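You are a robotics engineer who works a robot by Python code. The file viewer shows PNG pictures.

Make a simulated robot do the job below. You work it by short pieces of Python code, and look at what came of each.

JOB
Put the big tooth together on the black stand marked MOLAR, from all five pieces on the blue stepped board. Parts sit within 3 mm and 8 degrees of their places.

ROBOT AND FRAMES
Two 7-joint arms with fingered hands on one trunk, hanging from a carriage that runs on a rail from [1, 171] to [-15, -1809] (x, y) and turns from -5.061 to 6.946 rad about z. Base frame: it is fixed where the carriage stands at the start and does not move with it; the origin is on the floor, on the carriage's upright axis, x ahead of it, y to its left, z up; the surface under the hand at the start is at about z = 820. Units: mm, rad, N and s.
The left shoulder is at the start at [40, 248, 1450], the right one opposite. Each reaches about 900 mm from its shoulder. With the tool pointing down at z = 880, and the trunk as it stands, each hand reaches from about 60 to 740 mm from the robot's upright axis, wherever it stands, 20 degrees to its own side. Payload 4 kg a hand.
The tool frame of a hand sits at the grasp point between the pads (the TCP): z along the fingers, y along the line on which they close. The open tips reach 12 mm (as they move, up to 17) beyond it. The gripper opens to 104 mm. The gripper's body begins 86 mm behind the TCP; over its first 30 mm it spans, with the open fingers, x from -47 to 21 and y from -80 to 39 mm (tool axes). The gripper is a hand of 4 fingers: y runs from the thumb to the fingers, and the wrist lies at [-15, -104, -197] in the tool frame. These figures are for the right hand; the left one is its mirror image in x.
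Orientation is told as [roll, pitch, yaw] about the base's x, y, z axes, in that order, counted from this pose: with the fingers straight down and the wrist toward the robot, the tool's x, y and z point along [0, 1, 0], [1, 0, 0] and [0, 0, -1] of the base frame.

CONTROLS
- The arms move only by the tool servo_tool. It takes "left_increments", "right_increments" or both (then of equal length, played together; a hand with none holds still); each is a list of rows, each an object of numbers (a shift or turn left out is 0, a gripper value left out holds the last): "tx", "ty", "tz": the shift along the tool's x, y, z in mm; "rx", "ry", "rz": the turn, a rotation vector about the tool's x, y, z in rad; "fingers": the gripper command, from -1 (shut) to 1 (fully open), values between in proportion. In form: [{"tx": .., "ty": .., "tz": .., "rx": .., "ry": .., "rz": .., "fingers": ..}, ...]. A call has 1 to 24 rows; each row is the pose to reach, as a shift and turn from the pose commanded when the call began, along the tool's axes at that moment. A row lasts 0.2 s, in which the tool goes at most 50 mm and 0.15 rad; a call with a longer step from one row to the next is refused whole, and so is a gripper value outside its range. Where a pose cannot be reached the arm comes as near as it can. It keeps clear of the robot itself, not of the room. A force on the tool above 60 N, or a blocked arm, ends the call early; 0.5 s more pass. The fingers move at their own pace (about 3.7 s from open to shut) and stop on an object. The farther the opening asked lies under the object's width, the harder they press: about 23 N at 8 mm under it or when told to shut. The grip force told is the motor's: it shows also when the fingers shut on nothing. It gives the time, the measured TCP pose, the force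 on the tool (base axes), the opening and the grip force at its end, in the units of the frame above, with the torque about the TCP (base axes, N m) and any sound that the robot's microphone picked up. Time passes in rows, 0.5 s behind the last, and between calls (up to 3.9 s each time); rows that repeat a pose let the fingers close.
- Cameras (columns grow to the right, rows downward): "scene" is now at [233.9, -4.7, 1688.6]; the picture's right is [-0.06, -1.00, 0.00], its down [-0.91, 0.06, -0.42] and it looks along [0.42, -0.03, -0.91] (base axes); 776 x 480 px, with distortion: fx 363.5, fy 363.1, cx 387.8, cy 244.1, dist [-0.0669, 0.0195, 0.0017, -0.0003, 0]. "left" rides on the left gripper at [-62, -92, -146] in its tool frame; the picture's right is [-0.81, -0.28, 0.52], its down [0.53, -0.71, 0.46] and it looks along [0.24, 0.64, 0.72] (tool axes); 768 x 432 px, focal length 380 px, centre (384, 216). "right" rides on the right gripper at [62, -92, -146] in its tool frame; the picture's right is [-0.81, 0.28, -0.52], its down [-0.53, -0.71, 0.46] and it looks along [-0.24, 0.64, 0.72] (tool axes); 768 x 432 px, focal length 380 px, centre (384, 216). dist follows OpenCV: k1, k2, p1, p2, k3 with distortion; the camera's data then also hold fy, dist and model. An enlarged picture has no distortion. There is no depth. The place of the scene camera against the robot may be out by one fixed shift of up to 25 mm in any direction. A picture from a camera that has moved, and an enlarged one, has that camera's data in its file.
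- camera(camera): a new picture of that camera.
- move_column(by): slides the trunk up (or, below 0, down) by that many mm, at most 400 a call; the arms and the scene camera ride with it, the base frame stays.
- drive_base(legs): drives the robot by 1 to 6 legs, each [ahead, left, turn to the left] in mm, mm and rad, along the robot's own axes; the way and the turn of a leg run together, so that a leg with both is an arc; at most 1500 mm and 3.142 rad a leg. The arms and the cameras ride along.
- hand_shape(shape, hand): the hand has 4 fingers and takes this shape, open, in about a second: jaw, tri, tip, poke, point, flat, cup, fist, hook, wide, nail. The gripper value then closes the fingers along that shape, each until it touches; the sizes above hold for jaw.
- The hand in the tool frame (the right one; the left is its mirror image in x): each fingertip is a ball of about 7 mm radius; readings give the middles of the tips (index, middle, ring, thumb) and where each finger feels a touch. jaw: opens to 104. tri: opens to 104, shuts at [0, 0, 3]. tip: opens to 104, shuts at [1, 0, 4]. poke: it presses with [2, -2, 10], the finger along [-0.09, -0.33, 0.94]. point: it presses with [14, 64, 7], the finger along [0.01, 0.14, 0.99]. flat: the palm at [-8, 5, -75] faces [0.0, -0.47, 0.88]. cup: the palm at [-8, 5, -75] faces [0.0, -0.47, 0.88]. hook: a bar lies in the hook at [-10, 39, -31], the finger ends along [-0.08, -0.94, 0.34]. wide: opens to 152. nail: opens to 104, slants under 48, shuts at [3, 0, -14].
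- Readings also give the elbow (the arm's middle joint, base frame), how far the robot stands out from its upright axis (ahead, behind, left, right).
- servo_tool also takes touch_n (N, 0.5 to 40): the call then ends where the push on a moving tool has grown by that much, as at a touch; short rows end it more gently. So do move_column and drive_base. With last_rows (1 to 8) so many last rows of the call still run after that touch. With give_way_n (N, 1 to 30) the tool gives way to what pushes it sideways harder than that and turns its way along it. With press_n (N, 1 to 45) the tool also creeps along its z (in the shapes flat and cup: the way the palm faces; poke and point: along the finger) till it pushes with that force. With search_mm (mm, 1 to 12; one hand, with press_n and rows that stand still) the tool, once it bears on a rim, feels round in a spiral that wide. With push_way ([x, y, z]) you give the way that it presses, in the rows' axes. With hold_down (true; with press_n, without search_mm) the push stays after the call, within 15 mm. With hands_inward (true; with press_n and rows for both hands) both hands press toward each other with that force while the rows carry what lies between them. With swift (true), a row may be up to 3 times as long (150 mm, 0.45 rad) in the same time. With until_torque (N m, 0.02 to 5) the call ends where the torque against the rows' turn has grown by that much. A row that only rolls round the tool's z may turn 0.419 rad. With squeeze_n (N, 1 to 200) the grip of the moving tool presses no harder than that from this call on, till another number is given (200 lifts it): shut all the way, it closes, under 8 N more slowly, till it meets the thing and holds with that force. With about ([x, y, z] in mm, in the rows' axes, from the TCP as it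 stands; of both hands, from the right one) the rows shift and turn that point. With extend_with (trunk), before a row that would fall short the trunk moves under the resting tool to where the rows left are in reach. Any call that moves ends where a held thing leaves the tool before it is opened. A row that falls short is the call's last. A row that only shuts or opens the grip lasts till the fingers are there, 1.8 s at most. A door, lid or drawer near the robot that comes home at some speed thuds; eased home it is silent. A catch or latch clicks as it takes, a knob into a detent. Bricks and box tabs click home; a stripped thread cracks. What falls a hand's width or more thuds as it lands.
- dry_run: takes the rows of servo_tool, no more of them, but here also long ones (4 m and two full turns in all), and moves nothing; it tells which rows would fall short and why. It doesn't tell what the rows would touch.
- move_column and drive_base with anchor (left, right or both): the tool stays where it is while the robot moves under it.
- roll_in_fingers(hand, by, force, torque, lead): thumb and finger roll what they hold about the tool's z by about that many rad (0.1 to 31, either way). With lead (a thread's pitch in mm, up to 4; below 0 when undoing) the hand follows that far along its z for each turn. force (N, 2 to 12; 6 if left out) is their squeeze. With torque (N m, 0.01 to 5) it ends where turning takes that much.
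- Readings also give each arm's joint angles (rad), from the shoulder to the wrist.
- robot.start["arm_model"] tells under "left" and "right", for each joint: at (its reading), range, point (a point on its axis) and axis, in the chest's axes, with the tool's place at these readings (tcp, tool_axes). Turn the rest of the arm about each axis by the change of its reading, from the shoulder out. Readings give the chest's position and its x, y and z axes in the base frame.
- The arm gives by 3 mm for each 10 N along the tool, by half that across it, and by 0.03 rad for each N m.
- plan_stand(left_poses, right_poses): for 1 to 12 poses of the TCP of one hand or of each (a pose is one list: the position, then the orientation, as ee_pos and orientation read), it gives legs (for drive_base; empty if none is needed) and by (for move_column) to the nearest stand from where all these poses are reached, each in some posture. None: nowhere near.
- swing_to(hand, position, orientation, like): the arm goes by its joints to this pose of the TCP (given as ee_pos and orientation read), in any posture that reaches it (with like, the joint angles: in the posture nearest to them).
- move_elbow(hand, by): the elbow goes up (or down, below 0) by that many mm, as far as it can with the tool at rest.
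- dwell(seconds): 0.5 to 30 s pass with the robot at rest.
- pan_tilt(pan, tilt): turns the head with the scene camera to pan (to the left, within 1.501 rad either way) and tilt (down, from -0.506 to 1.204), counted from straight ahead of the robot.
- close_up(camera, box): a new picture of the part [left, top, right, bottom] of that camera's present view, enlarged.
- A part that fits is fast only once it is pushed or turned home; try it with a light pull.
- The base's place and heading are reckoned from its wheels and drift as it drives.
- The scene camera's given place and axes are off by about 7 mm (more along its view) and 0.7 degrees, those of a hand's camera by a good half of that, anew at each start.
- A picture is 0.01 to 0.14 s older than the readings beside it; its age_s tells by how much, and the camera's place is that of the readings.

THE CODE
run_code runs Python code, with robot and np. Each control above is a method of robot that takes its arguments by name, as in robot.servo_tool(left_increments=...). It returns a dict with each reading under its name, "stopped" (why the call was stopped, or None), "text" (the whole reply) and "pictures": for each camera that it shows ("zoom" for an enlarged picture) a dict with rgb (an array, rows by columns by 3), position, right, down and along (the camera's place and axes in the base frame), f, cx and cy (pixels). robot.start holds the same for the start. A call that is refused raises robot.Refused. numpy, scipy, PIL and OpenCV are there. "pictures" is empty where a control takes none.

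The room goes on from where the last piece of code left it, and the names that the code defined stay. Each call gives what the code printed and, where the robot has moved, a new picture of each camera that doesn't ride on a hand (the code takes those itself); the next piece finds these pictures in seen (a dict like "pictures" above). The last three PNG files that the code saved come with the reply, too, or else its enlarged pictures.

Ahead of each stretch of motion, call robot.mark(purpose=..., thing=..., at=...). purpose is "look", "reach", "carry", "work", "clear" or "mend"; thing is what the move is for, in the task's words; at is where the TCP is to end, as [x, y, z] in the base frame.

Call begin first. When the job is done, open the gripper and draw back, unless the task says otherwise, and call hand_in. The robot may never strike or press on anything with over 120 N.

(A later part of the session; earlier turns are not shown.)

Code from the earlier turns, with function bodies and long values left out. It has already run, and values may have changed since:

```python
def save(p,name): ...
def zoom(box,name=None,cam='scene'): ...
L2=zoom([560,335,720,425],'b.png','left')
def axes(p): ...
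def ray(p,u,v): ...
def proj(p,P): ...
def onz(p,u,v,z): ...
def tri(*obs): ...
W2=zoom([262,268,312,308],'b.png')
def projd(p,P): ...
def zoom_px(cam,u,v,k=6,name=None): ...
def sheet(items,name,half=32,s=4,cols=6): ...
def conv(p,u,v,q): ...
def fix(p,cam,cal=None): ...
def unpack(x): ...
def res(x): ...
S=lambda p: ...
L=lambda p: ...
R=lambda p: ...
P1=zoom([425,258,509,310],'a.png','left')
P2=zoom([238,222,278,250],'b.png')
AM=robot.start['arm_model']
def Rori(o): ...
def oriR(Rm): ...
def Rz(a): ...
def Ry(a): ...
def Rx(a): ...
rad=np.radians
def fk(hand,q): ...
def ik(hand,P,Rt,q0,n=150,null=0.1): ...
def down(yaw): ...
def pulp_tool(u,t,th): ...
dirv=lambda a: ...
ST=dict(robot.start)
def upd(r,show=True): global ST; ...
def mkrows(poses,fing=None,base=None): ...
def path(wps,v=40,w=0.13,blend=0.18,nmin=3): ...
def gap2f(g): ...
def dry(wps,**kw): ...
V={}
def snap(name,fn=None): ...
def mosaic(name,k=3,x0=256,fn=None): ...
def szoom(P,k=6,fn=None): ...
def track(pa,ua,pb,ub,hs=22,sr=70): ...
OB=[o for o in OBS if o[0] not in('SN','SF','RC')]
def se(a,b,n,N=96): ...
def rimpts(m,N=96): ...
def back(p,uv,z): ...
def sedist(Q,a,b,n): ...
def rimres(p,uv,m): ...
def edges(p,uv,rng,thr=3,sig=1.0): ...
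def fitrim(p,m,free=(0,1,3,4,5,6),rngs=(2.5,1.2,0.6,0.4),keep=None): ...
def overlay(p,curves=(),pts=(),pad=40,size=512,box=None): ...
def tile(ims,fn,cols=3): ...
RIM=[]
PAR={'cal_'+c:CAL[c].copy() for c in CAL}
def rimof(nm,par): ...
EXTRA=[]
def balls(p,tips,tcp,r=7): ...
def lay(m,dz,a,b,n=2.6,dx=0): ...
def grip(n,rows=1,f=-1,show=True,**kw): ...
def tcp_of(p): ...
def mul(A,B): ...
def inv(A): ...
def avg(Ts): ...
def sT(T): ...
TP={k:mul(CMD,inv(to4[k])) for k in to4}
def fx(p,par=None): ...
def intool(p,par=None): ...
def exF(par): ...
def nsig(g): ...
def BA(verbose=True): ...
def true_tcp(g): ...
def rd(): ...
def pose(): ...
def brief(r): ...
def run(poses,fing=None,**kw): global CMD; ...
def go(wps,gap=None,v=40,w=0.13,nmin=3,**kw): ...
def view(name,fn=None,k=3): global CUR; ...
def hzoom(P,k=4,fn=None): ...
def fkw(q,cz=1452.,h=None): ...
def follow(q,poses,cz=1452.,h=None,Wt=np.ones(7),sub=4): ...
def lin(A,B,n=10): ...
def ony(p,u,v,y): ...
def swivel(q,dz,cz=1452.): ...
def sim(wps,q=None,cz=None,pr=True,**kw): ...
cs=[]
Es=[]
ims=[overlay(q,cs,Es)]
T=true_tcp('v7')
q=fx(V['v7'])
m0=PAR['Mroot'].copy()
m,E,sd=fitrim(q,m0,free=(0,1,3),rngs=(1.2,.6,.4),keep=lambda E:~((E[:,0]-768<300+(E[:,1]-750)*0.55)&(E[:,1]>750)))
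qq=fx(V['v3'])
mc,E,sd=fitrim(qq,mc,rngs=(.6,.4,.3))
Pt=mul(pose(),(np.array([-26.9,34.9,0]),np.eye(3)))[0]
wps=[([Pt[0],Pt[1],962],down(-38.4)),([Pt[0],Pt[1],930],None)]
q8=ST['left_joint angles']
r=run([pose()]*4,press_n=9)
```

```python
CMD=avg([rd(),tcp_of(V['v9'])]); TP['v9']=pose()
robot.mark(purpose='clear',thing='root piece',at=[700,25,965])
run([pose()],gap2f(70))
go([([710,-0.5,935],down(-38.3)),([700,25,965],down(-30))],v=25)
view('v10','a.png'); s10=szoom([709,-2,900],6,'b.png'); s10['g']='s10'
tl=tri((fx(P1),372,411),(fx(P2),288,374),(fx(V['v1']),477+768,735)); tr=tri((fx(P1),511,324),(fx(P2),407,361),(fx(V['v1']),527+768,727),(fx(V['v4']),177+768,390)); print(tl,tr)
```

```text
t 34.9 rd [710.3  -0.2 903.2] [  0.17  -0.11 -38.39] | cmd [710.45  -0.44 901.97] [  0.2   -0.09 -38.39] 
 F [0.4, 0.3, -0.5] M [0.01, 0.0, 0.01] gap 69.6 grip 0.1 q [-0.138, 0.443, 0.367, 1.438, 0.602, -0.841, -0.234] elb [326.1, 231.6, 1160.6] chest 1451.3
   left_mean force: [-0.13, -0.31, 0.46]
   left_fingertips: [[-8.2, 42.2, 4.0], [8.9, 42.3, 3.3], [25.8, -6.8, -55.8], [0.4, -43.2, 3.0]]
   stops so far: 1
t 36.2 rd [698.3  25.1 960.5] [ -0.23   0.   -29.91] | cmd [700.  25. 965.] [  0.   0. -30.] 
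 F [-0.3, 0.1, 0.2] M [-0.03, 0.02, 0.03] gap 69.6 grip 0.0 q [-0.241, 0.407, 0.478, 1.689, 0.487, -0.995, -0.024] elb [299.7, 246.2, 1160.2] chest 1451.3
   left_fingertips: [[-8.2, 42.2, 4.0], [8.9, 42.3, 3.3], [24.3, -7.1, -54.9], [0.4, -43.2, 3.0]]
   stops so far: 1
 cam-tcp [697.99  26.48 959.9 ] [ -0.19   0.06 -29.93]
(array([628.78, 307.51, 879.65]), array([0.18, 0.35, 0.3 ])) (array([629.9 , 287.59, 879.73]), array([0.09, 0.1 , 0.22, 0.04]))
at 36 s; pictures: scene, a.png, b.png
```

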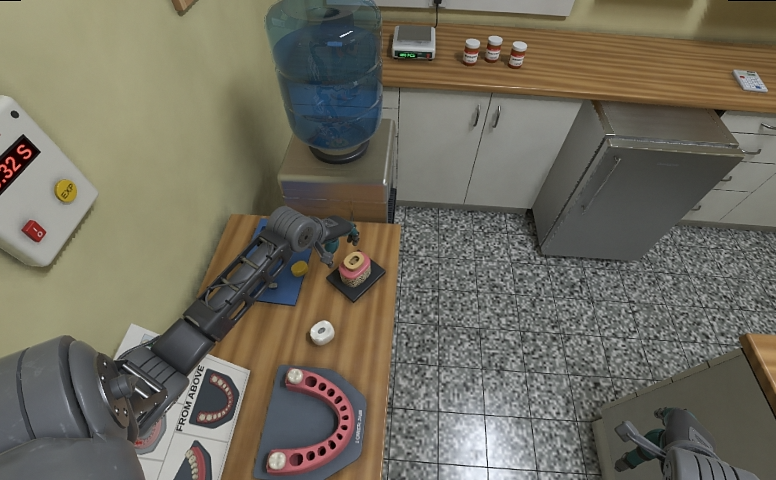

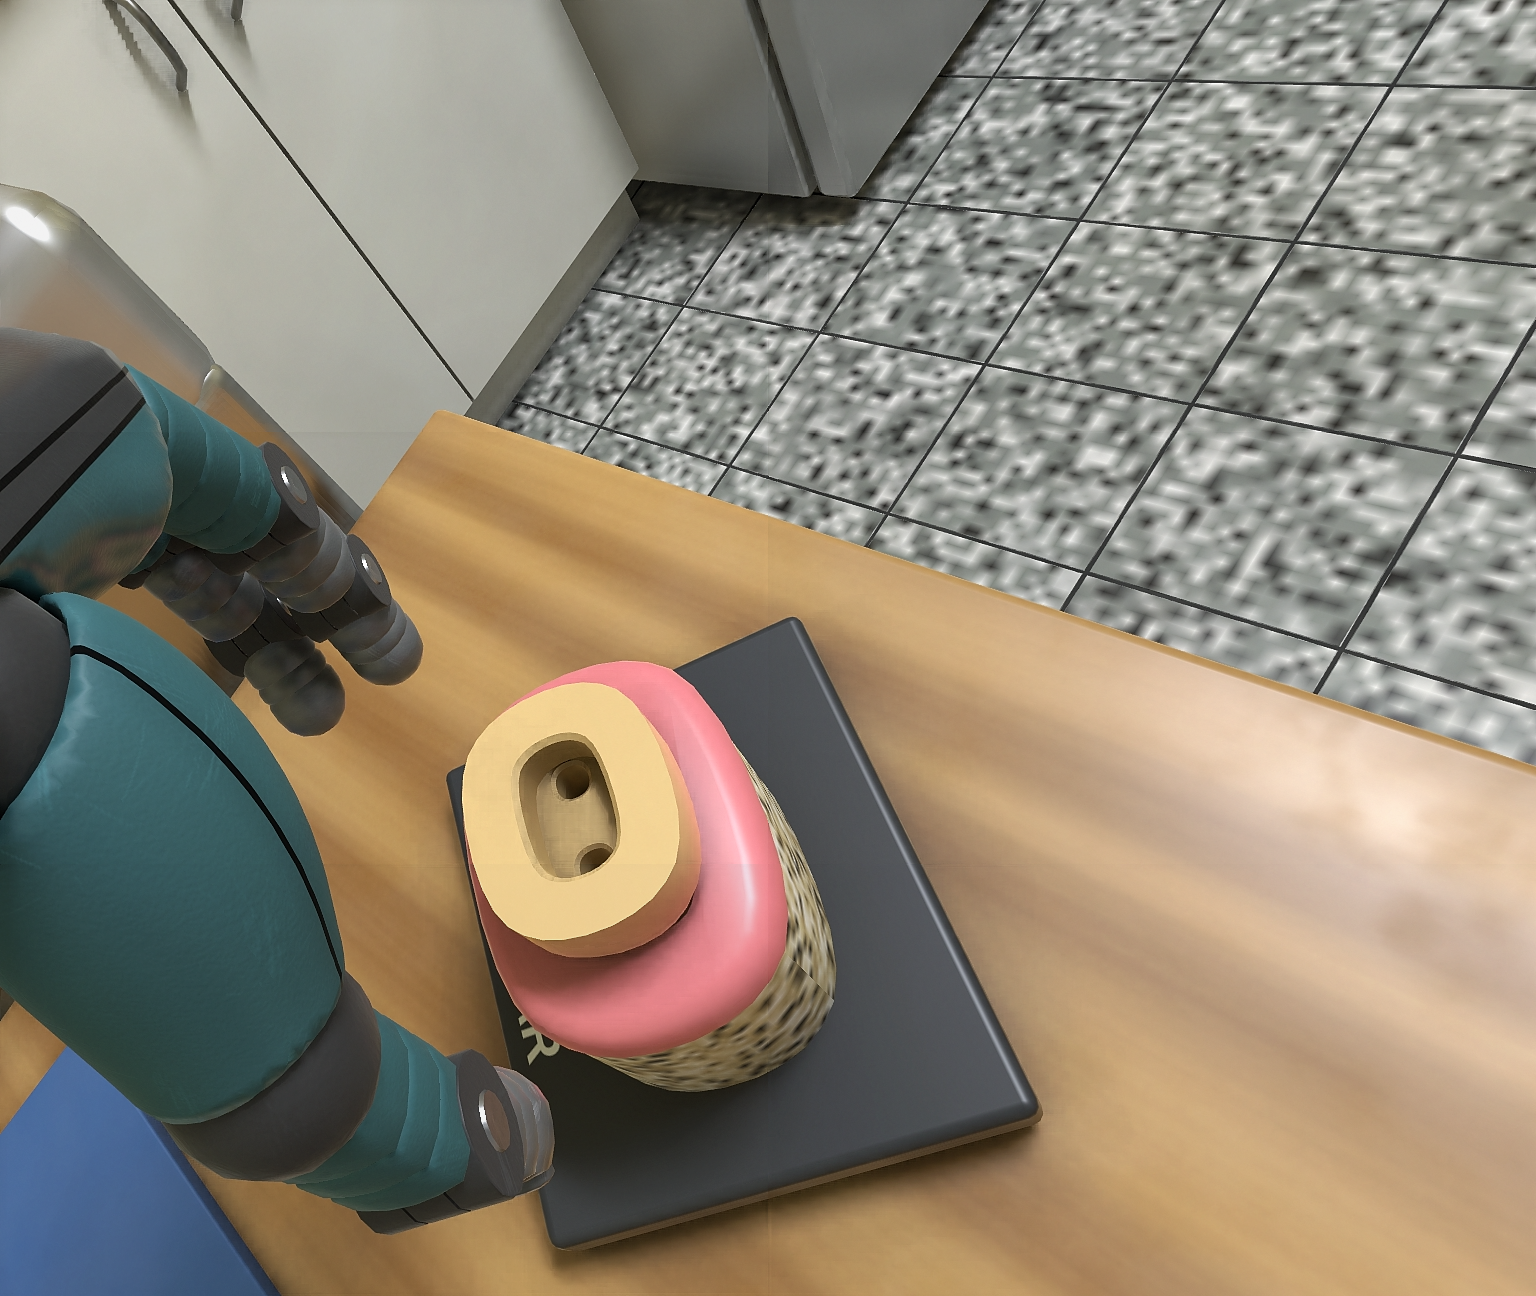

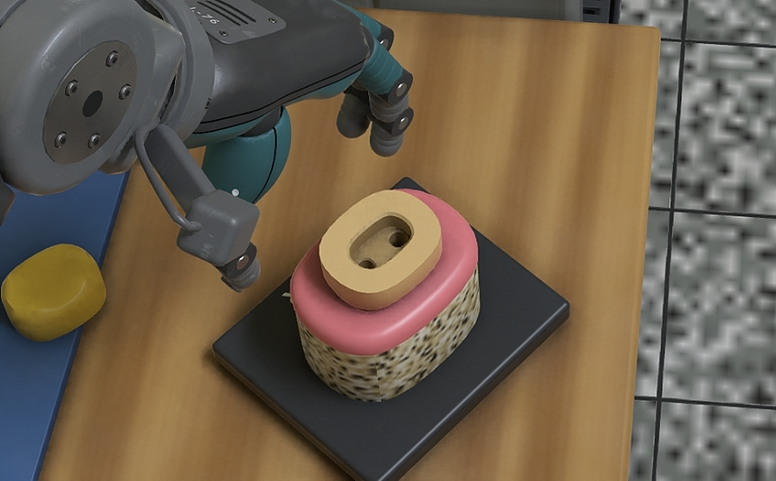

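```python
CMD=avg([rd(),tcp_of(V['v10'])]); TP['v10']=pose()
q=fx(V['v10']); m0=PAR['Mroot'].copy(); m0[:4]=709.5,-1.8,904.5,-38.3
m,E,sd=fitrim(q,m0,free=(0,1,2,3)); print(m,len(E),sd)
PAR['Mseat']=m.copy(); RIM.append(('seat','left',V['v10'],E)); EXTRA.append(lambda par:(par['Mseat'][4:]-par['Mroot'][4:])/0.01)
for n,(u,v),s in [('K1',(557,1243),1),('K3',(1040,1109),1),('TC',(437,408),1),('K2',(446,774),1)]: OB.append((n,'left',V['v10'],u+768,v,s))
BA(False)
# cavity floor depth from the far canal, seen in two views of the free root
c,e=tri((fx(L2),282,180),(fx(V['v3']),521+768,888),(fx(V['v4']),394+768,824)); print('canal rim',c,e,Rz(-rad(PAR['Mroot'][3]))@(c-PAR['Mroot'][:3]))
tl=tri((fx(P1),372,411),(fx(P2),288,374),(fx(V['v1']),477+768,735))[0]; tr=tri((fx(P1),511,324),(fx(P2),407,361),(fx(V['v1']),527+768,727),(fx(V['v4']),177+768,390))[0]
w=(tl-tr)/np.linalg.norm(tl-tr); yawp=np.degrees(np.arctan2(w[1],w[0]))-90; print(tl,tr,yawp)
def pulp_curves(T,a=14.3,b=9.2,Lr=22,H=20):
    cs=[se(a,b,2.8)+[0,0,0],se(a,b,2.8)+[0,0,H]]
    for s in(-10,10): cs+=[se(4,4,2)+[s,0,0],se(1.2,1.2,2)+[s,0,-Lr]]
    return [c@T[1].T+T[0] for c in cs]
u=dirv(yawp); Rp=np.c_[np.cross([0,0,1],u),[0,0,1],u]; Tp=((tl+tr)/2+22*u,Rp); print(Tp[0],np.linalg.det(Rp))
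tile([overlay(fx(p),pulp_curves(Tp),pad=15) for p in (P1,P2,V['v1'],V['v3'],V['v4'])],'a.png')
```

```text
[709.07  -0.1  906.65 -38.59  26.92  22.07   2.6 ] 94 0.09323406980355634
cost 95.28896855017186 1607
Mroot [515.47 215.49 878.47  27.43  26.9   22.05   2.6 ] [0.68 0.74 1.2 ]
Mseat [709.28  -0.84 906.91 -38.62  26.9   22.05   2.6 ] [0.91 0.62 1.23]
Mstand [709.48  -1.45 887.44 -38.28  10.83  15.28   2.77  13.48] [0.9  0.61 1.26]
XB2 [606.9  151.49 825.53] [0.76 0.61 1.37]
XH1 [684.65 281.95 869.74] [1.06 0.88 1.27]
XK1 [692.68  80.15 832.29] [1.07 0.65 1.63]
XT1 [628.07 255.51 869.64] [0.9  0.81 1.26]
cal_left [-0.48  0.61  0.53] [-0.28 -0.13  0.2 ]
pre [0.32 0.21] -0.019050332179487386
canal rim [524.26 220.02 868.74] [0.06 0.31 0.27] [ 9.89 -0.02 -9.73]
[628.7  307.62 879.68] [629.84 287.71 879.75] 3.2588543360689783
[651.23 298.92 879.71] 1.0000000000000002
at 36 s; pictures: a.png
```

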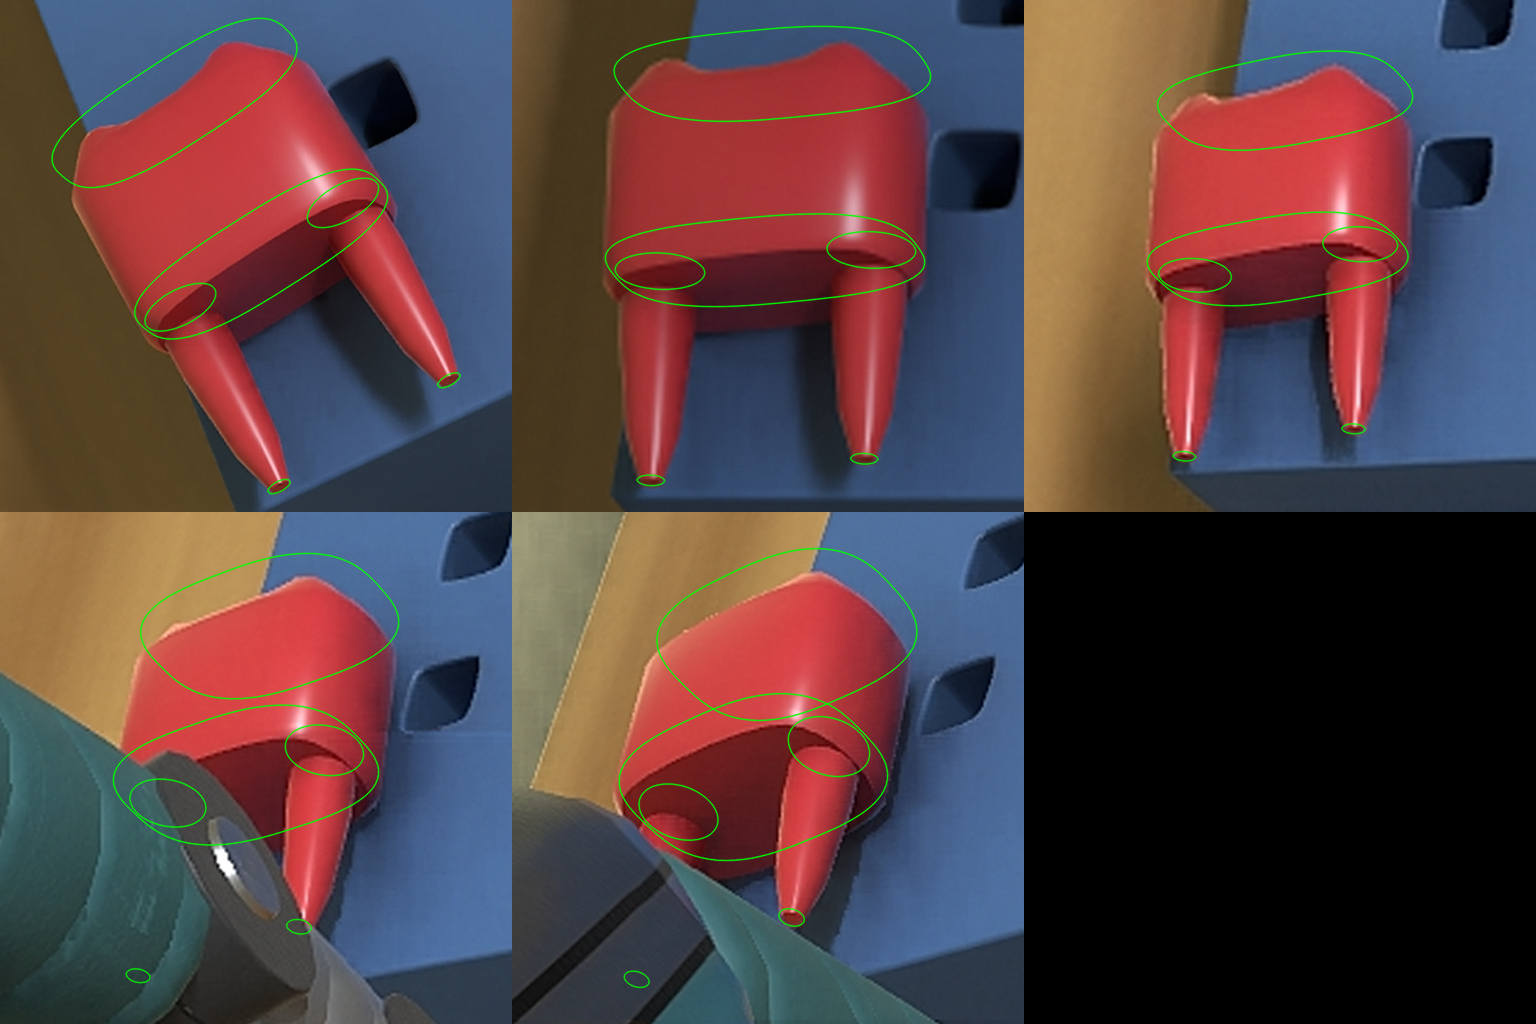

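```python
m=PAR['Mroot']; ms=PAR['Mseat']
z10=hzoom([709,-1,895],4)
def cc(m): return [rimpts(m),lay(m,-18,25.3,20.3)]
tile([overlay(fx(V['v4']),cc(m),size=750,pad=10),overlay(fx(W2),cc(m),size=750,pad=10),overlay(fx(z10),cc(ms),size=750,pad=10),overlay(fx(L2),cc(m),size=750,pad=10)],'a.png',2); save(z10,'b.png')
```

```text
at 36 s; pictures: a.png, b.png
```

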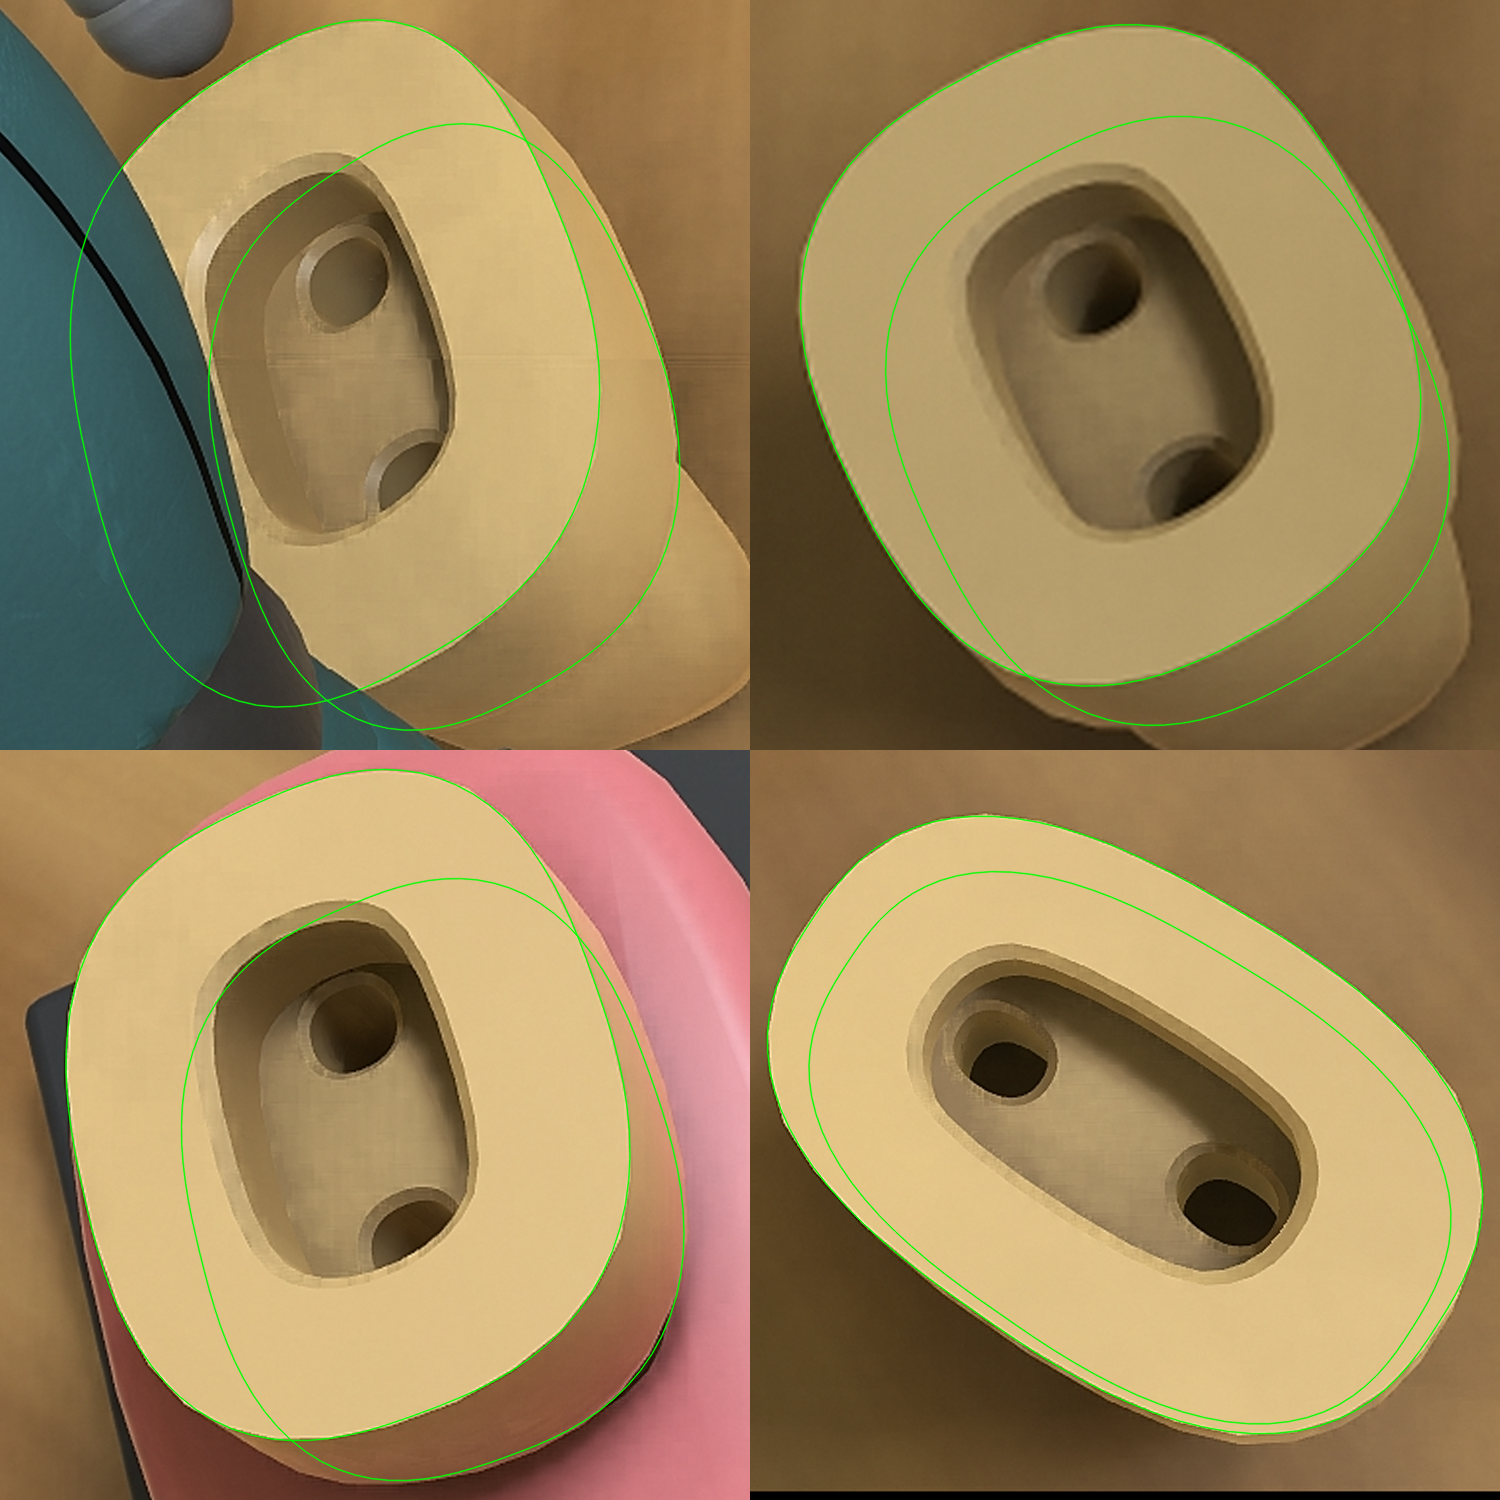

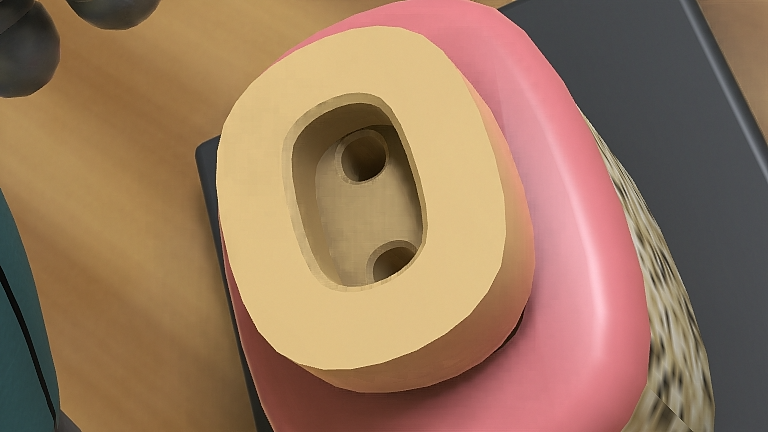

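```python
def pathfrom(T,wps,**kw):
    global CMD
    old=CMD; CMD=T
    try: return path(wps,**kw)
    finally: CMD=old
RG=np.array(AM['left']['range'])
def simseq(q,T,segs,cz,full=False):
    for nm,wps in segs:
        ps_=pathfrom(T,wps); qs=follow(q,ps_,cz); E=np.array([fkw(x,cz)[2][3] for x in qs]); Q=np.array(qs); q=qs[-1]; T=ps_[-1]
        print(f'{nm:8s} n={len(qs)} maxy={E[:,1].max():.0f} minz={E[:,2].min():.0f} minq2={Q[:,1].min():.2f} mg={np.minimum(Q-RG[:,0],RG[:,1]-Q).min():.2f}',q,E[-1].round(),'wr',fkw(q,cz)[2][5].round(),f'e={np.linalg.norm(fkw(q,cz)[0]-T[0]):.1f}')
    return q,T
G=np.array([662.7,299.6,879.8])
for th,dz in [(35,-100),(40,-130),(40,-160),(45,-160)]:
    cz=1451+dz; print('== th',th,'cz',cz)
    Rg=pulp_tool(dirv(3.3),[0,0,1],th); Rb=pulp_tool([0,0,1],dirv(51.4),th); Pg=G-3.5*Rg[:,2]
    q=follow(ST['left_joint angles'],lin(fkw(ST['left_joint angles'],cz),pose()),cz)[-1]; print(q,fkw(q,cz)[2][3])
    simseq(q,pose(),[('pre',[(Pg-45*Rg[:,2]+[0,0,10],Rg)]),('grasp',[(Pg,Rg)]),('carry',[(Pg+[0,0,45],Rg),([709,-1,975],Rb)]),('place',[([709,-1,915],Rb)]),('dent',[([715,10,950],Rb),([715,158,900],down(-50))]),('d2',[([715,158,838],None)]),('st',[([715,158,900],None),([709,0,950],down(-38.6))]),('crown',[([525,68,900],down(-50)),([525,68,835],None)]),('st',[([525,68,900],None),([709,0,950],down(-38.6))]),('fill',[([655,219,900],down(10)),([655,219,835],None)]),('st',[([655,219,900],None),([709,0,960],down(51.4))])],cz)
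```

```text
== th 35 cz 1351
[-0.24  0.48  0.55  1.9   0.53 -1.24  0.05] [ 318.81  262.45 1072.62]
pre      n=19 maxy=261 minz=1066 minq2=0.45 mg=-0.09 [ 0.28  0.7   0.64  0.89 -0.37 -2.1   1.24] [ 446.  200. 1130.] wr [ 797.  203. 1100.] e=0.0
grasp    n=4 maxy=200 minz=1109 minq2=0.62 mg=-0.08 [ 0.2   0.62  0.67  0.92 -0.36 -2.04  1.3 ] [ 423.  199. 1109.] wr [ 771.  201. 1053.] e=0.0
carry    n=23 maxy=212 minz=1050 minq2=0.30 mg=-0.14 [ 0.27  0.36  1.    1.22  1.06 -1.7  -0.35] [ 385.  141. 1072.] wr [ 734.  197. 1076.] e=0.0
place    n=4 maxy=144 minz=1072 minq2=0.36 mg=0.32 [ 0.28  0.38  1.    1.02  1.05 -1.61 -0.51] [ 390.  144. 1075.] wr [ 734.  197. 1016.] e=0.0
dent     n=11 maxy=225 minz=1054 minq2=0.35 mg=0.35 [-0.12  0.35  0.97  1.56  0.8  -1.37 -0.91] [ 310.  225. 1054.] wr [ 659.  248. 1097.] e=0.0
d2       n=4 maxy=224 minz=1051 minq2=0.32 mg=0.66 [-0.1   0.32  0.95  1.4   0.81 -1.24 -1.02] [ 308.  216. 1051.] wr [ 659.  248. 1035.] e=0.0
st       n=8 maxy=222 minz=1039 minq2=0.20 mg=0.60 [ 0.06  0.2   0.7   1.8   0.39 -1.38 -0.42] [ 308.  146. 1039.] wr [ 637.   77. 1147.] e=0.0
crown    n=9 maxy=206 minz=1029 minq2=-0.15 mg=0.25 [-0.45 -0.15  0.76  2.04  0.66 -1.14 -0.82] [ 120.  202. 1049.] wr [ 469.  158. 1032.] e=0.0
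st       n=9 maxy=206 minz=1029 minq2=-0.15 mg=0.25 [ 0.06  0.2   0.7   1.8   0.39 -1.38 -0.42] [ 308.  146. 1039.] wr [ 637.   77. 1147.] e=0.0
fill     n=11 maxy=156 minz=1026 minq2=-0.08 mg=0.32 [-0.11 -0.08  1.08  1.8   0.08 -1.03 -0.02] [ 204.  145. 1026.] wr [ 550.  216. 1032.] e=0.0
st       n=10 maxy=147 minz=1025 minq2=-0.20 mg=0.20 [ 0.49 -0.2   0.76  1.67 -1.01 -1.49  0.91] [ 291.  -33. 1077.] wr [ 632.  -72. 1157.] e=0.0
== th 40 cz 1321
[-0.22  0.51  0.58  1.95  0.56 -1.32  0.07] [ 328.43  264.43 1047.31]
pre      n=20 maxy=264 minz=1046 minq2=0.51 mg=-0.16 [ 0.33  0.79  0.53  0.8  -0.29 -2.16  1.2 ] [ 464.  205. 1123.] wr [ 815.  204. 1088.] e=0.0
grasp    n=4 maxy=209 minz=1095 minq2=0.70 mg=-0.15 [ 0.22  0.7   0.59  0.88 -0.28 -2.14  1.25] [ 437.  209. 1095.] wr [ 786.  202. 1043.] e=0.0
carry    n=23 maxy=226 minz=1027 minq2=0.34 mg=-0.24 [ 0.25  0.36  0.96  1.36  1.04 -1.71 -0.28] [ 381.  146. 1040.] wr [ 728.  190. 1090.] e=0.0
place    n=4 maxy=147 minz=1038 minq2=0.35 mg=0.31 [ 0.24  0.36  0.96  1.21  1.03 -1.62 -0.42] [ 378.  147. 1038.] wr [ 728.  190. 1030.] e=0.0
dent     n=10 maxy=234 minz=1029 minq2=0.36 mg=0.34 [-0.13  0.37  0.97  1.62  0.82 -1.42 -0.85] [ 314.  234. 1029.] wr [ 659.  248. 1097.] e=0.0
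d2       n=4 maxy=232 minz=1024 minq2=0.34 mg=0.61 [-0.12  0.34  0.95  1.48  0.82 -1.29 -0.96] [ 308.  225. 1024.] wr [ 659.  248. 1035.] e=0.0
st       n=8 maxy=230 minz=1014 minq2=0.25 mg=0.56 [ 0.05  0.25  0.67  1.85  0.42 -1.44 -0.36] [ 321.  159. 1014.] wr [ 637.   77. 1147.] e=0.0
crown    n=9 maxy=219 minz=1003 minq2=-0.12 mg=0.25 [-0.47 -0.12  0.75  2.12  0.66 -1.19 -0.75] [ 121.  214. 1022.] wr [ 469.  158. 1032.] e=0.0
st       n=9 maxy=219 minz=1003 minq2=-0.12 mg=0.25 [ 0.05  0.26  0.67  1.85  0.42 -1.44 -0.36] [ 321.  159. 1014.] wr [ 637.   77. 1147.] e=0.0
fill     n=11 maxy=171 minz=997 minq2=-0.05 mg=0.35 [-0.15 -0.05  1.06  1.88  0.09 -1.11  0.03] [203. 160. 997.] wr [ 550.  216. 1032.] e=0.0
st       n=10 maxy=163 minz=995 minq2=-0.13 mg=0.28 [ 0.45 -0.13  0.66  1.72 -0.95 -1.62  0.91] [ 304.  -14. 1040.] wr [ 632.  -72. 1157.] e=0.0
== th 40 cz 1291
[-0.2   0.54  0.6   1.98  0.58 -1.39  0.09] [ 339.77  265.49 1022.74]
pre      n=20 maxy=265 minz=1023 minq2=0.54 mg=-0.24 [ 0.28  0.82  0.51  0.9  -0.23 -2.24  1.19] [ 462.  219. 1097.] wr [ 815.  204. 1088.] e=0.0
grasp    n=4 maxy=223 minz=1068 minq2=0.73 mg=-0.23 [ 0.17  0.73  0.57  0.98 -0.22 -2.22  1.24] [ 435.  223. 1068.] wr [ 786.  202. 1043.] e=0.0
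carry    n=23 maxy=238 minz=1002 minq2=0.36 mg=-0.31 [ 0.26  0.37  0.96  1.42  1.05 -1.75 -0.21] [ 386.  145. 1013.] wr [ 728.  190. 1090.] e=0.0
place    n=4 maxy=146 minz=1008 minq2=0.36 mg=0.27 [ 0.24  0.36  0.97  1.29  1.04 -1.67 -0.35] [ 378.  146. 1008.] wr [ 728.  190. 1030.] e=0.0
dent     n=10 maxy=238 minz=1002 minq2=0.37 mg=0.29 [-0.13  0.4   0.99  1.68  0.83 -1.49 -0.8 ] [ 320.  238. 1002.] wr [ 659.  248. 1097.] e=0.0
d2       n=4 maxy=236 minz=995 minq2=0.35 mg=0.54 [-0.13  0.35  0.96  1.56  0.82 -1.36 -0.9 ] [309. 229. 995.] wr [ 659.  248. 1035.] e=0.0
st       n=8 maxy=234 minz=989 minq2=0.30 mg=0.50 [ 0.07  0.3   0.66  1.89  0.45 -1.51 -0.31] [334. 165. 989.] wr [ 637.   77. 1147.] e=0.0
crown    n=9 maxy=224 minz=975 minq2=-0.11 mg=0.19 [-0.48 -0.11  0.77  2.2   0.67 -1.26 -0.7 ] [124. 219. 993.] wr [ 469.  158. 1032.] e=0.0
st       n=9 maxy=224 minz=975 minq2=-0.10 mg=0.19 [ 0.07  0.3   0.66  1.89  0.45 -1.51 -0.31] [334. 166. 989.] wr [ 637.   77. 1147.] e=0.0
fill     n=11 maxy=181 minz=968 minq2=-0.03 mg=0.38 [-0.17 -0.03  1.05  1.95  0.11 -1.19  0.06] [206. 170. 968.] wr [ 550.  216. 1032.] e=0.0
st       n=10 maxy=174 minz=966 minq2=-0.05 mg=0.27 [ 0.44 -0.05  0.58  1.76 -0.89 -1.73  0.9 ] [ 321.    3. 1008.] wr [ 632.  -72. 1157.] e=0.0
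== th 45 cz 1291
[-0.2   0.54  0.6   1.98  0.58 -1.39  0.09] [ 339.77  265.49 1022.74]
pre      n=20 maxy=265 minz=1023 minq2=0.54 mg=-0.23 [ 0.41  0.86  0.39  0.7  -0.22 -2.21  1.16] [ 481.  206. 1117.] wr [ 832.  205. 1074.] e=0.0
grasp    n=4 maxy=217 minz=1082 minq2=0.78 mg=-0.21 [ 0.24  0.78  0.49  0.84 -0.19 -2.22  1.21] [ 451.  217. 1082.] wr [ 800.  203. 1032.] e=0.0
carry    n=23 maxy=238 minz=1005 minq2=0.38 mg=-0.32 [ 0.23  0.38  0.92  1.48  1.03 -1.72 -0.21] [ 382.  153. 1011.] wr [ 721.  182. 1104.] e=0.0
place    n=4 maxy=153 minz=1005 minq2=0.36 mg=0.31 [ 0.2   0.36  0.92  1.36  1.02 -1.63 -0.34] [ 372.  153. 1005.] wr [ 721.  182. 1044.] e=0.0
dent     n=10 maxy=243 minz=1004 minq2=0.37 mg=0.33 [-0.15  0.41  0.98  1.68  0.85 -1.47 -0.79] [ 319.  243. 1004.] wr [ 659.  248. 1097.] e=0.0
d2       n=4 maxy=242 minz=997 minq2=0.36 mg=0.56 [-0.14  0.36  0.95  1.56  0.83 -1.34 -0.89] [309. 234. 997.] wr [ 659.  248. 1035.] e=0.0
st       n=8 maxy=240 minz=991 minq2=0.32 mg=0.51 [ 0.05  0.32  0.65  1.89  0.46 -1.5  -0.29] [335. 172. 991.] wr [ 637.   77. 1147.] e=0.0
crown    n=9 maxy=232 minz=977 minq2=-0.09 mg=0.19 [-0.5  -0.09  0.75  2.2   0.67 -1.25 -0.68] [125. 227. 995.] wr [ 469.  158. 1032.] e=0.0
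st       n=9 maxy=232 minz=977 minq2=-0.08 mg=0.19 [ 0.05  0.32  0.65  1.89  0.46 -1.5  -0.29] [335. 173. 991.] wr [ 637.   77. 1147.] e=0.0
fill     n=11 maxy=189 minz=969 minq2=-0.01 mg=0.39 [-0.19 -0.01  1.03  1.95  0.11 -1.19  0.08] [205. 177. 969.] wr [ 550.  216. 1032.] e=0.0
st       n=10 maxy=181 minz=966 minq2=-0.03 mg=0.26 [ 0.43 -0.03  0.56  1.76 -0.87 -1.75  0.92] [ 324.    9. 1006.] wr [ 632.  -72. 1157.] e=0.0
at 36 s; pictures: none, as the robot has not moved
```

```python
for th,dz in [(20,-130),(25,-110),(30,-100)]:
    cz=1451+dz; print('== th',th,'cz',cz)
    Rg=pulp_tool(dirv(3.3),[0,0,1],th); Rb=pulp_tool([0,0,1],dirv(51.4),th); Pg=G-3.5*Rg[:,2]
    q=follow(ST['left_joint angles'],lin(fkw(ST['left_joint angles'],cz),pose()),cz)[-1]
    for dzz in (0,-25):
        qq=swivel(q,dzz,cz); print(qq,fkw(qq,cz)[2][3])
        simseq(qq,pose(),[('pre',[(Pg-40*Rg[:,2],Rg)]),('grasp',[(Pg,Rg)]),('carry',[(Pg+[0,0,35],Rg),([709,-1,965],Rb)]),('place',[([709,-1,915],Rb)])],cz)
    up=np.array([0,0,-dz])
    ps_=[(pose()[0]+up,pose()[1])]; ps_+=lin(ps_[-1],(Pg-40*Rg[:,2]+up,Rg),8); ps_+=[(Pg+up,Rg),(Pg+up+[0,0,35],Rg)]; ps_+=lin(ps_[-1],(np.array([709,-1,965])+up,Rb),10); ps_+=[(np.array([709,-1,912])+up,Rb)]
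    r=robot.dry_run(left_increments=mkrows(ps_)); print(r['text'],list(r.keys()))
```

```text
== th 20 cz 1321
[-0.22  0.51  0.58  1.95  0.56 -1.32  0.07] [ 328.43  264.43 1047.31]
pre      n=19 maxy=264 minz=1032 minq2=0.42 mg=-0.10 [ 0.08  0.54  0.8   1.36 -0.41 -2.11  1.29] [ 388.  211. 1057.] wr [ 737.  199. 1111.] e=0.0
grasp    n=3 maxy=210 minz=1045 minq2=0.48 mg=-0.08 [ 0.05  0.48  0.81  1.34 -0.41 -2.04  1.33] [ 372.  207. 1045.] wr [ 723.  198. 1074.] e=0.0
carry    n=23 maxy=213 minz=1013 minq2=0.24 mg=-0.10 [ 0.36  0.39  1.1   1.05  1.14 -1.8  -0.3 ] [ 405.  133. 1054.] wr [ 746.  213. 1018.] e=0.0
place    n=4 maxy=141 minz=1055 minq2=0.39 mg=0.22 [ 0.36  0.43  1.09  0.85  1.12 -1.73 -0.45] [ 413.  141. 1061.] wr [746. 213. 968.] e=0.0
[-0.1   0.36  0.64  1.95  0.46 -1.4  -0.09] [ 313.76  214.51 1022.32]
pre      n=19 maxy=214 minz=1013 minq2=0.27 mg=-0.04 [ 0.2   0.45  0.9   1.36 -0.63 -2.04  1.17] [ 390.  174. 1049.] wr [ 737.  199. 1111.] e=0.0
grasp    n=3 maxy=172 minz=1038 minq2=0.40 mg=-0.02 [ 0.17  0.4   0.92  1.34 -0.62 -1.98  1.21] [ 373.  169. 1038.] wr [ 723.  198. 1074.] e=0.0
carry    n=23 maxy=173 minz=1014 minq2=0.17 mg=-0.04 [ 0.45  0.35  1.22  1.05  0.95 -1.88 -0.35] [ 412.  107. 1061.] wr [ 746.  213. 1018.] e=0.0
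place    n=4 maxy=122 minz=1061 minq2=0.36 mg=0.14 [ 0.44  0.4   1.22  0.85  0.95 -1.79 -0.49] [ 419.  122. 1065.] wr [746. 213. 968.] e=0.0
every row is in reach
left fingertips at the last pose, as now bent (base frame): [[738.0, -32.0, 1049.0], [742.0, -28.0, 1032.0], [742.0, 51.0, 1037.0], [674.0, 24.0, 1041.0]] ['stopped', 'text', 'every row is in reach', 'left fingertips at the last pose, as now bent (base frame)', 'pictures']
== th 25 cz 1341
[-0.23  0.49  0.56  1.91  0.54 -1.27  0.06] [ 321.82  263.21 1064.11]
pre      n=19 maxy=262 minz=1051 minq2=0.42 mg=-0.07 [ 0.14  0.57  0.77  1.2  -0.41 -2.08  1.28] [ 404.  205. 1086.] wr [ 757.  200. 1104.] e=0.0
grasp    n=3 maxy=204 minz=1073 minq2=0.52 mg=-0.06 [ 0.1   0.52  0.78  1.19 -0.41 -2.03  1.32] [ 387.  202. 1073.] wr [ 740.  199. 1068.] e=0.0
carry    n=23 maxy=208 minz=1035 minq2=0.25 mg=-0.09 [ 0.33  0.39  1.06  1.06  1.11 -1.75 -0.36] [ 399.  137. 1071.] wr [ 743.  209. 1035.] e=0.0
place    n=4 maxy=143 minz=1072 minq2=0.39 mg=0.27 [ 0.34  0.43  1.06  0.86  1.1  -1.68 -0.51] [ 409.  143. 1078.] wr [743. 209. 985.] e=0.0
[-0.11  0.33  0.64  1.91  0.44 -1.35 -0.11] [ 305.81  212.09 1039.17]
pre      n=19 maxy=211 minz=1032 minq2=0.26 mg=-0.02 [ 0.25  0.49  0.89  1.19 -0.64 -2.02  1.17] [ 406.  171. 1079.] wr [ 757.  200. 1104.] e=0.0
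grasp    n=3 maxy=170 minz=1067 minq2=0.43 mg=-0.00 [ 0.21  0.43  0.91  1.19 -0.63 -1.97  1.21] [ 388.  167. 1067.] wr [ 740.  199. 1068.] e=0.0
carry    n=23 maxy=171 minz=1035 minq2=0.18 mg=-0.03 [ 0.43  0.34  1.2   1.06  0.92 -1.83 -0.41] [ 407.  110. 1076.] wr [ 743.  209. 1035.] e=0.0
place    n=4 maxy=123 minz=1077 minq2=0.35 mg=0.19 [ 0.42  0.39  1.2   0.86  0.92 -1.74 -0.55] [ 415.  123. 1082.] wr [743. 209. 985.] e=0.0
every row is in reach
left fingertips at the last pose, as now bent (base frame): [[738.0, -33.0, 1028.0], [743.0, -27.0, 1012.0], [742.0, 51.0, 1023.0], [674.0, 24.0, 1021.0]] ['stopped', 'text', 'every row is in reach', 'left fingertips at the last pose, as now bent (base frame)', 'pictures']
== th 30 cz 1351
[-0.24  0.48  0.55  1.9   0.53 -1.24  0.05] [ 318.81  262.45 1072.62]
pre      n=19 maxy=262 minz=1062 minq2=0.42 mg=-0.06 [ 0.2   0.63  0.71  1.03 -0.4  -2.07  1.27] [ 423.  201. 1110.] wr [ 776.  202. 1096.] e=0.0
grasp    n=4 maxy=201 minz=1094 minq2=0.56 mg=-0.05 [ 0.15  0.56  0.74  1.05 -0.39 -2.03  1.31] [ 405.  199. 1094.] wr [ 756.  200. 1061.] e=0.0
carry    n=23 maxy=207 minz=1047 minq2=0.27 mg=-0.10 [ 0.3   0.38  1.03  1.11  1.08 -1.71 -0.38] [ 393.  140. 1077.] wr [ 739.  204. 1051.] e=0.0
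place    n=4 maxy=144 minz=1077 minq2=0.38 mg=0.31 [ 0.31  0.41  1.02  0.92  1.08 -1.64 -0.52] [ 401.  144. 1082.] wr [ 739.  204. 1001.] e=0.0
[-0.12  0.32  0.63  1.9   0.44 -1.33 -0.12] [ 302.37  211.54 1048.02]
pre      n=19 maxy=210 minz=1042 minq2=0.27 mg=-0.01 [ 0.3   0.55  0.85  1.03 -0.63 -2.02  1.17] [ 424.  171. 1103.] wr [ 776.  202. 1096.] e=0.0
grasp    n=4 maxy=171 minz=1088 minq2=0.49 mg=-0.00 [ 0.25  0.49  0.87  1.05 -0.62 -1.97  1.21] [ 405.  169. 1088.] wr [ 756.  200. 1061.] e=0.0
carry    n=23 maxy=173 minz=1046 minq2=0.19 mg=-0.04 [ 0.4   0.33  1.16  1.11  0.9  -1.8  -0.44] [ 400.  110. 1081.] wr [ 739.  204. 1051.] e=0.0
place    n=4 maxy=121 minz=1082 minq2=0.33 mg=0.23 [ 0.4   0.37  1.17  0.92  0.9  -1.71 -0.57] [ 406.  121. 1086.] wr [ 739.  204. 1001.] e=0.0
every row is in reach
left fingertips at the last pose, as now bent (base frame): [[737.0, -33.0, 1018.0], [743.0, -26.0, 1002.0], [742.0, 51.0, 1018.0], [674.0, 24.0, 1011.0]] ['stopped', 'text', 'every row is in reach', 'left fingertips at the last pose, as now bent (base frame)', 'pictures']
at 36 s; pictures: scene
```

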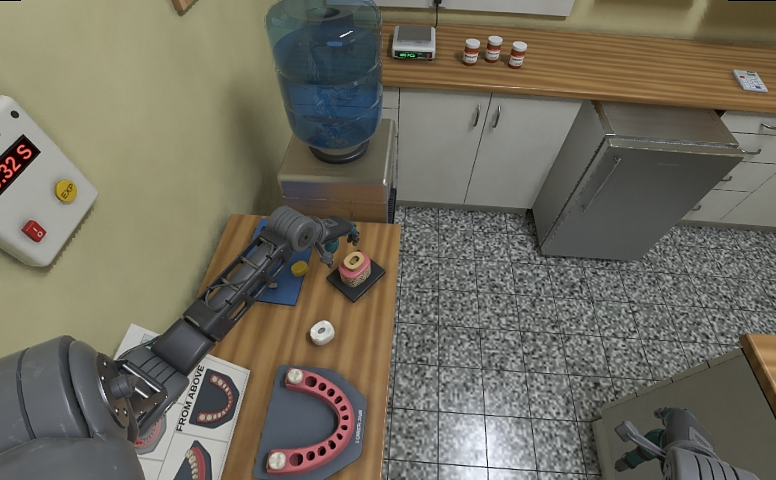

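```python
th=30; Rg=pulp_tool(dirv(3.3),[0,0,1],th); Rb=pulp_tool([0,0,1],dirv(51.4),th); Pg=G-3.5*Rg[:,2]
robot.mark(purpose='reach',thing='red pulp piece',at=[float(x) for x in Pg])
r=upd(robot.hand_shape(shape='tip',hand='left'),False); brief(r)
r=upd(robot.move_column(by=-100,anchor='left'),False); brief(r)
if not r['stopped']:
    CMD=avg([CMD,rd()])
    wps=[(Pg-42*Rg[:,2],Rg)]
    d=robot.dry_run(left_increments=mkrows(path(wps))); print(d['text'])
    if 'every row' in d['text']:
        go(wps,gap=46)
        view('v11','a.png'); s11=szoom([665,295,890],6,'b.png')
```

```text
t 37.1 rd [698.4  24.9 960.1] [ -0.11   0.11 -29.91] | cmd [698.14  25.79 960.2 ] [ -0.21   0.03 -29.92] 
 F [0.1, -0.1, 0.3] M [0.05, 0.02, 0.0] gap 91.3 grip 0.0 q [-0.239, 0.407, 0.476, 1.686, 0.487, -0.997, -0.024] elb [299.7, 246.2, 1160.2] chest 1451.3
   left_fingertips: [[0.0, 58.2, 1.8], [9.6, -3.4, -41.8], [24.3, -7.1, -54.9], [-0.1, -59.4, 0.2]]
   stops so far: 1
t 39.6 rd [698.   25.  960.4] [ -0.11   0.   -29.91] | cmd [698.14  25.79 960.2 ] [ -0.21   0.03 -29.92] 
 F [-0.1, 1.1, -0.8] M [0.01, -0.01, 0.02] gap 91.3 grip 0.0 q [-0.237, 0.476, 0.559, 1.902, 0.532, -1.248, 0.044] elb [316.8, 259.1, 1068.7] chest 1351.3
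   left_fingertips: [[0.0, 58.2, 1.8], [9.0, -4.1, -46.6], [24.3, -7.1, -54.9], [-0.1, -59.4, 0.2]]
   stops so far: 1
every row is in reach
left fingertips at the last pose, as now bent (base frame): [[680.0, 359.0, 918.0], [701.0, 298.0, 964.0], [691.0, 294.0, 979.0], [688.0, 242.0, 918.0]]
t 44.5 rd [685.1 302.1 919.4] [30.02 -0.29 93.33] | cmd [685.41 300.91 919.2 ] [30.   0.  93.3] 
 F [0.9, -0.2, -0.8] M [0.0, 0.01, 0.03] gap 45.5 grip 0.1 q [0.312, 0.538, 0.874, 1.033, -0.677, -2.011, 1.152] elb [426.8, 168.2, 1104.7] chest 1351.4
   left_fingertips: [[0.9, 30.1, 4.4], [9.0, -4.1, -46.6], [24.3, -7.1, -54.9], [-0.2, -31.4, 3.5]]
   stops so far: 1
 cam-tcp [685.93 300.5  919.23] [30.11 -0.27 93.3 ]
at 44 s; pictures: scene, a.png, b.png
```

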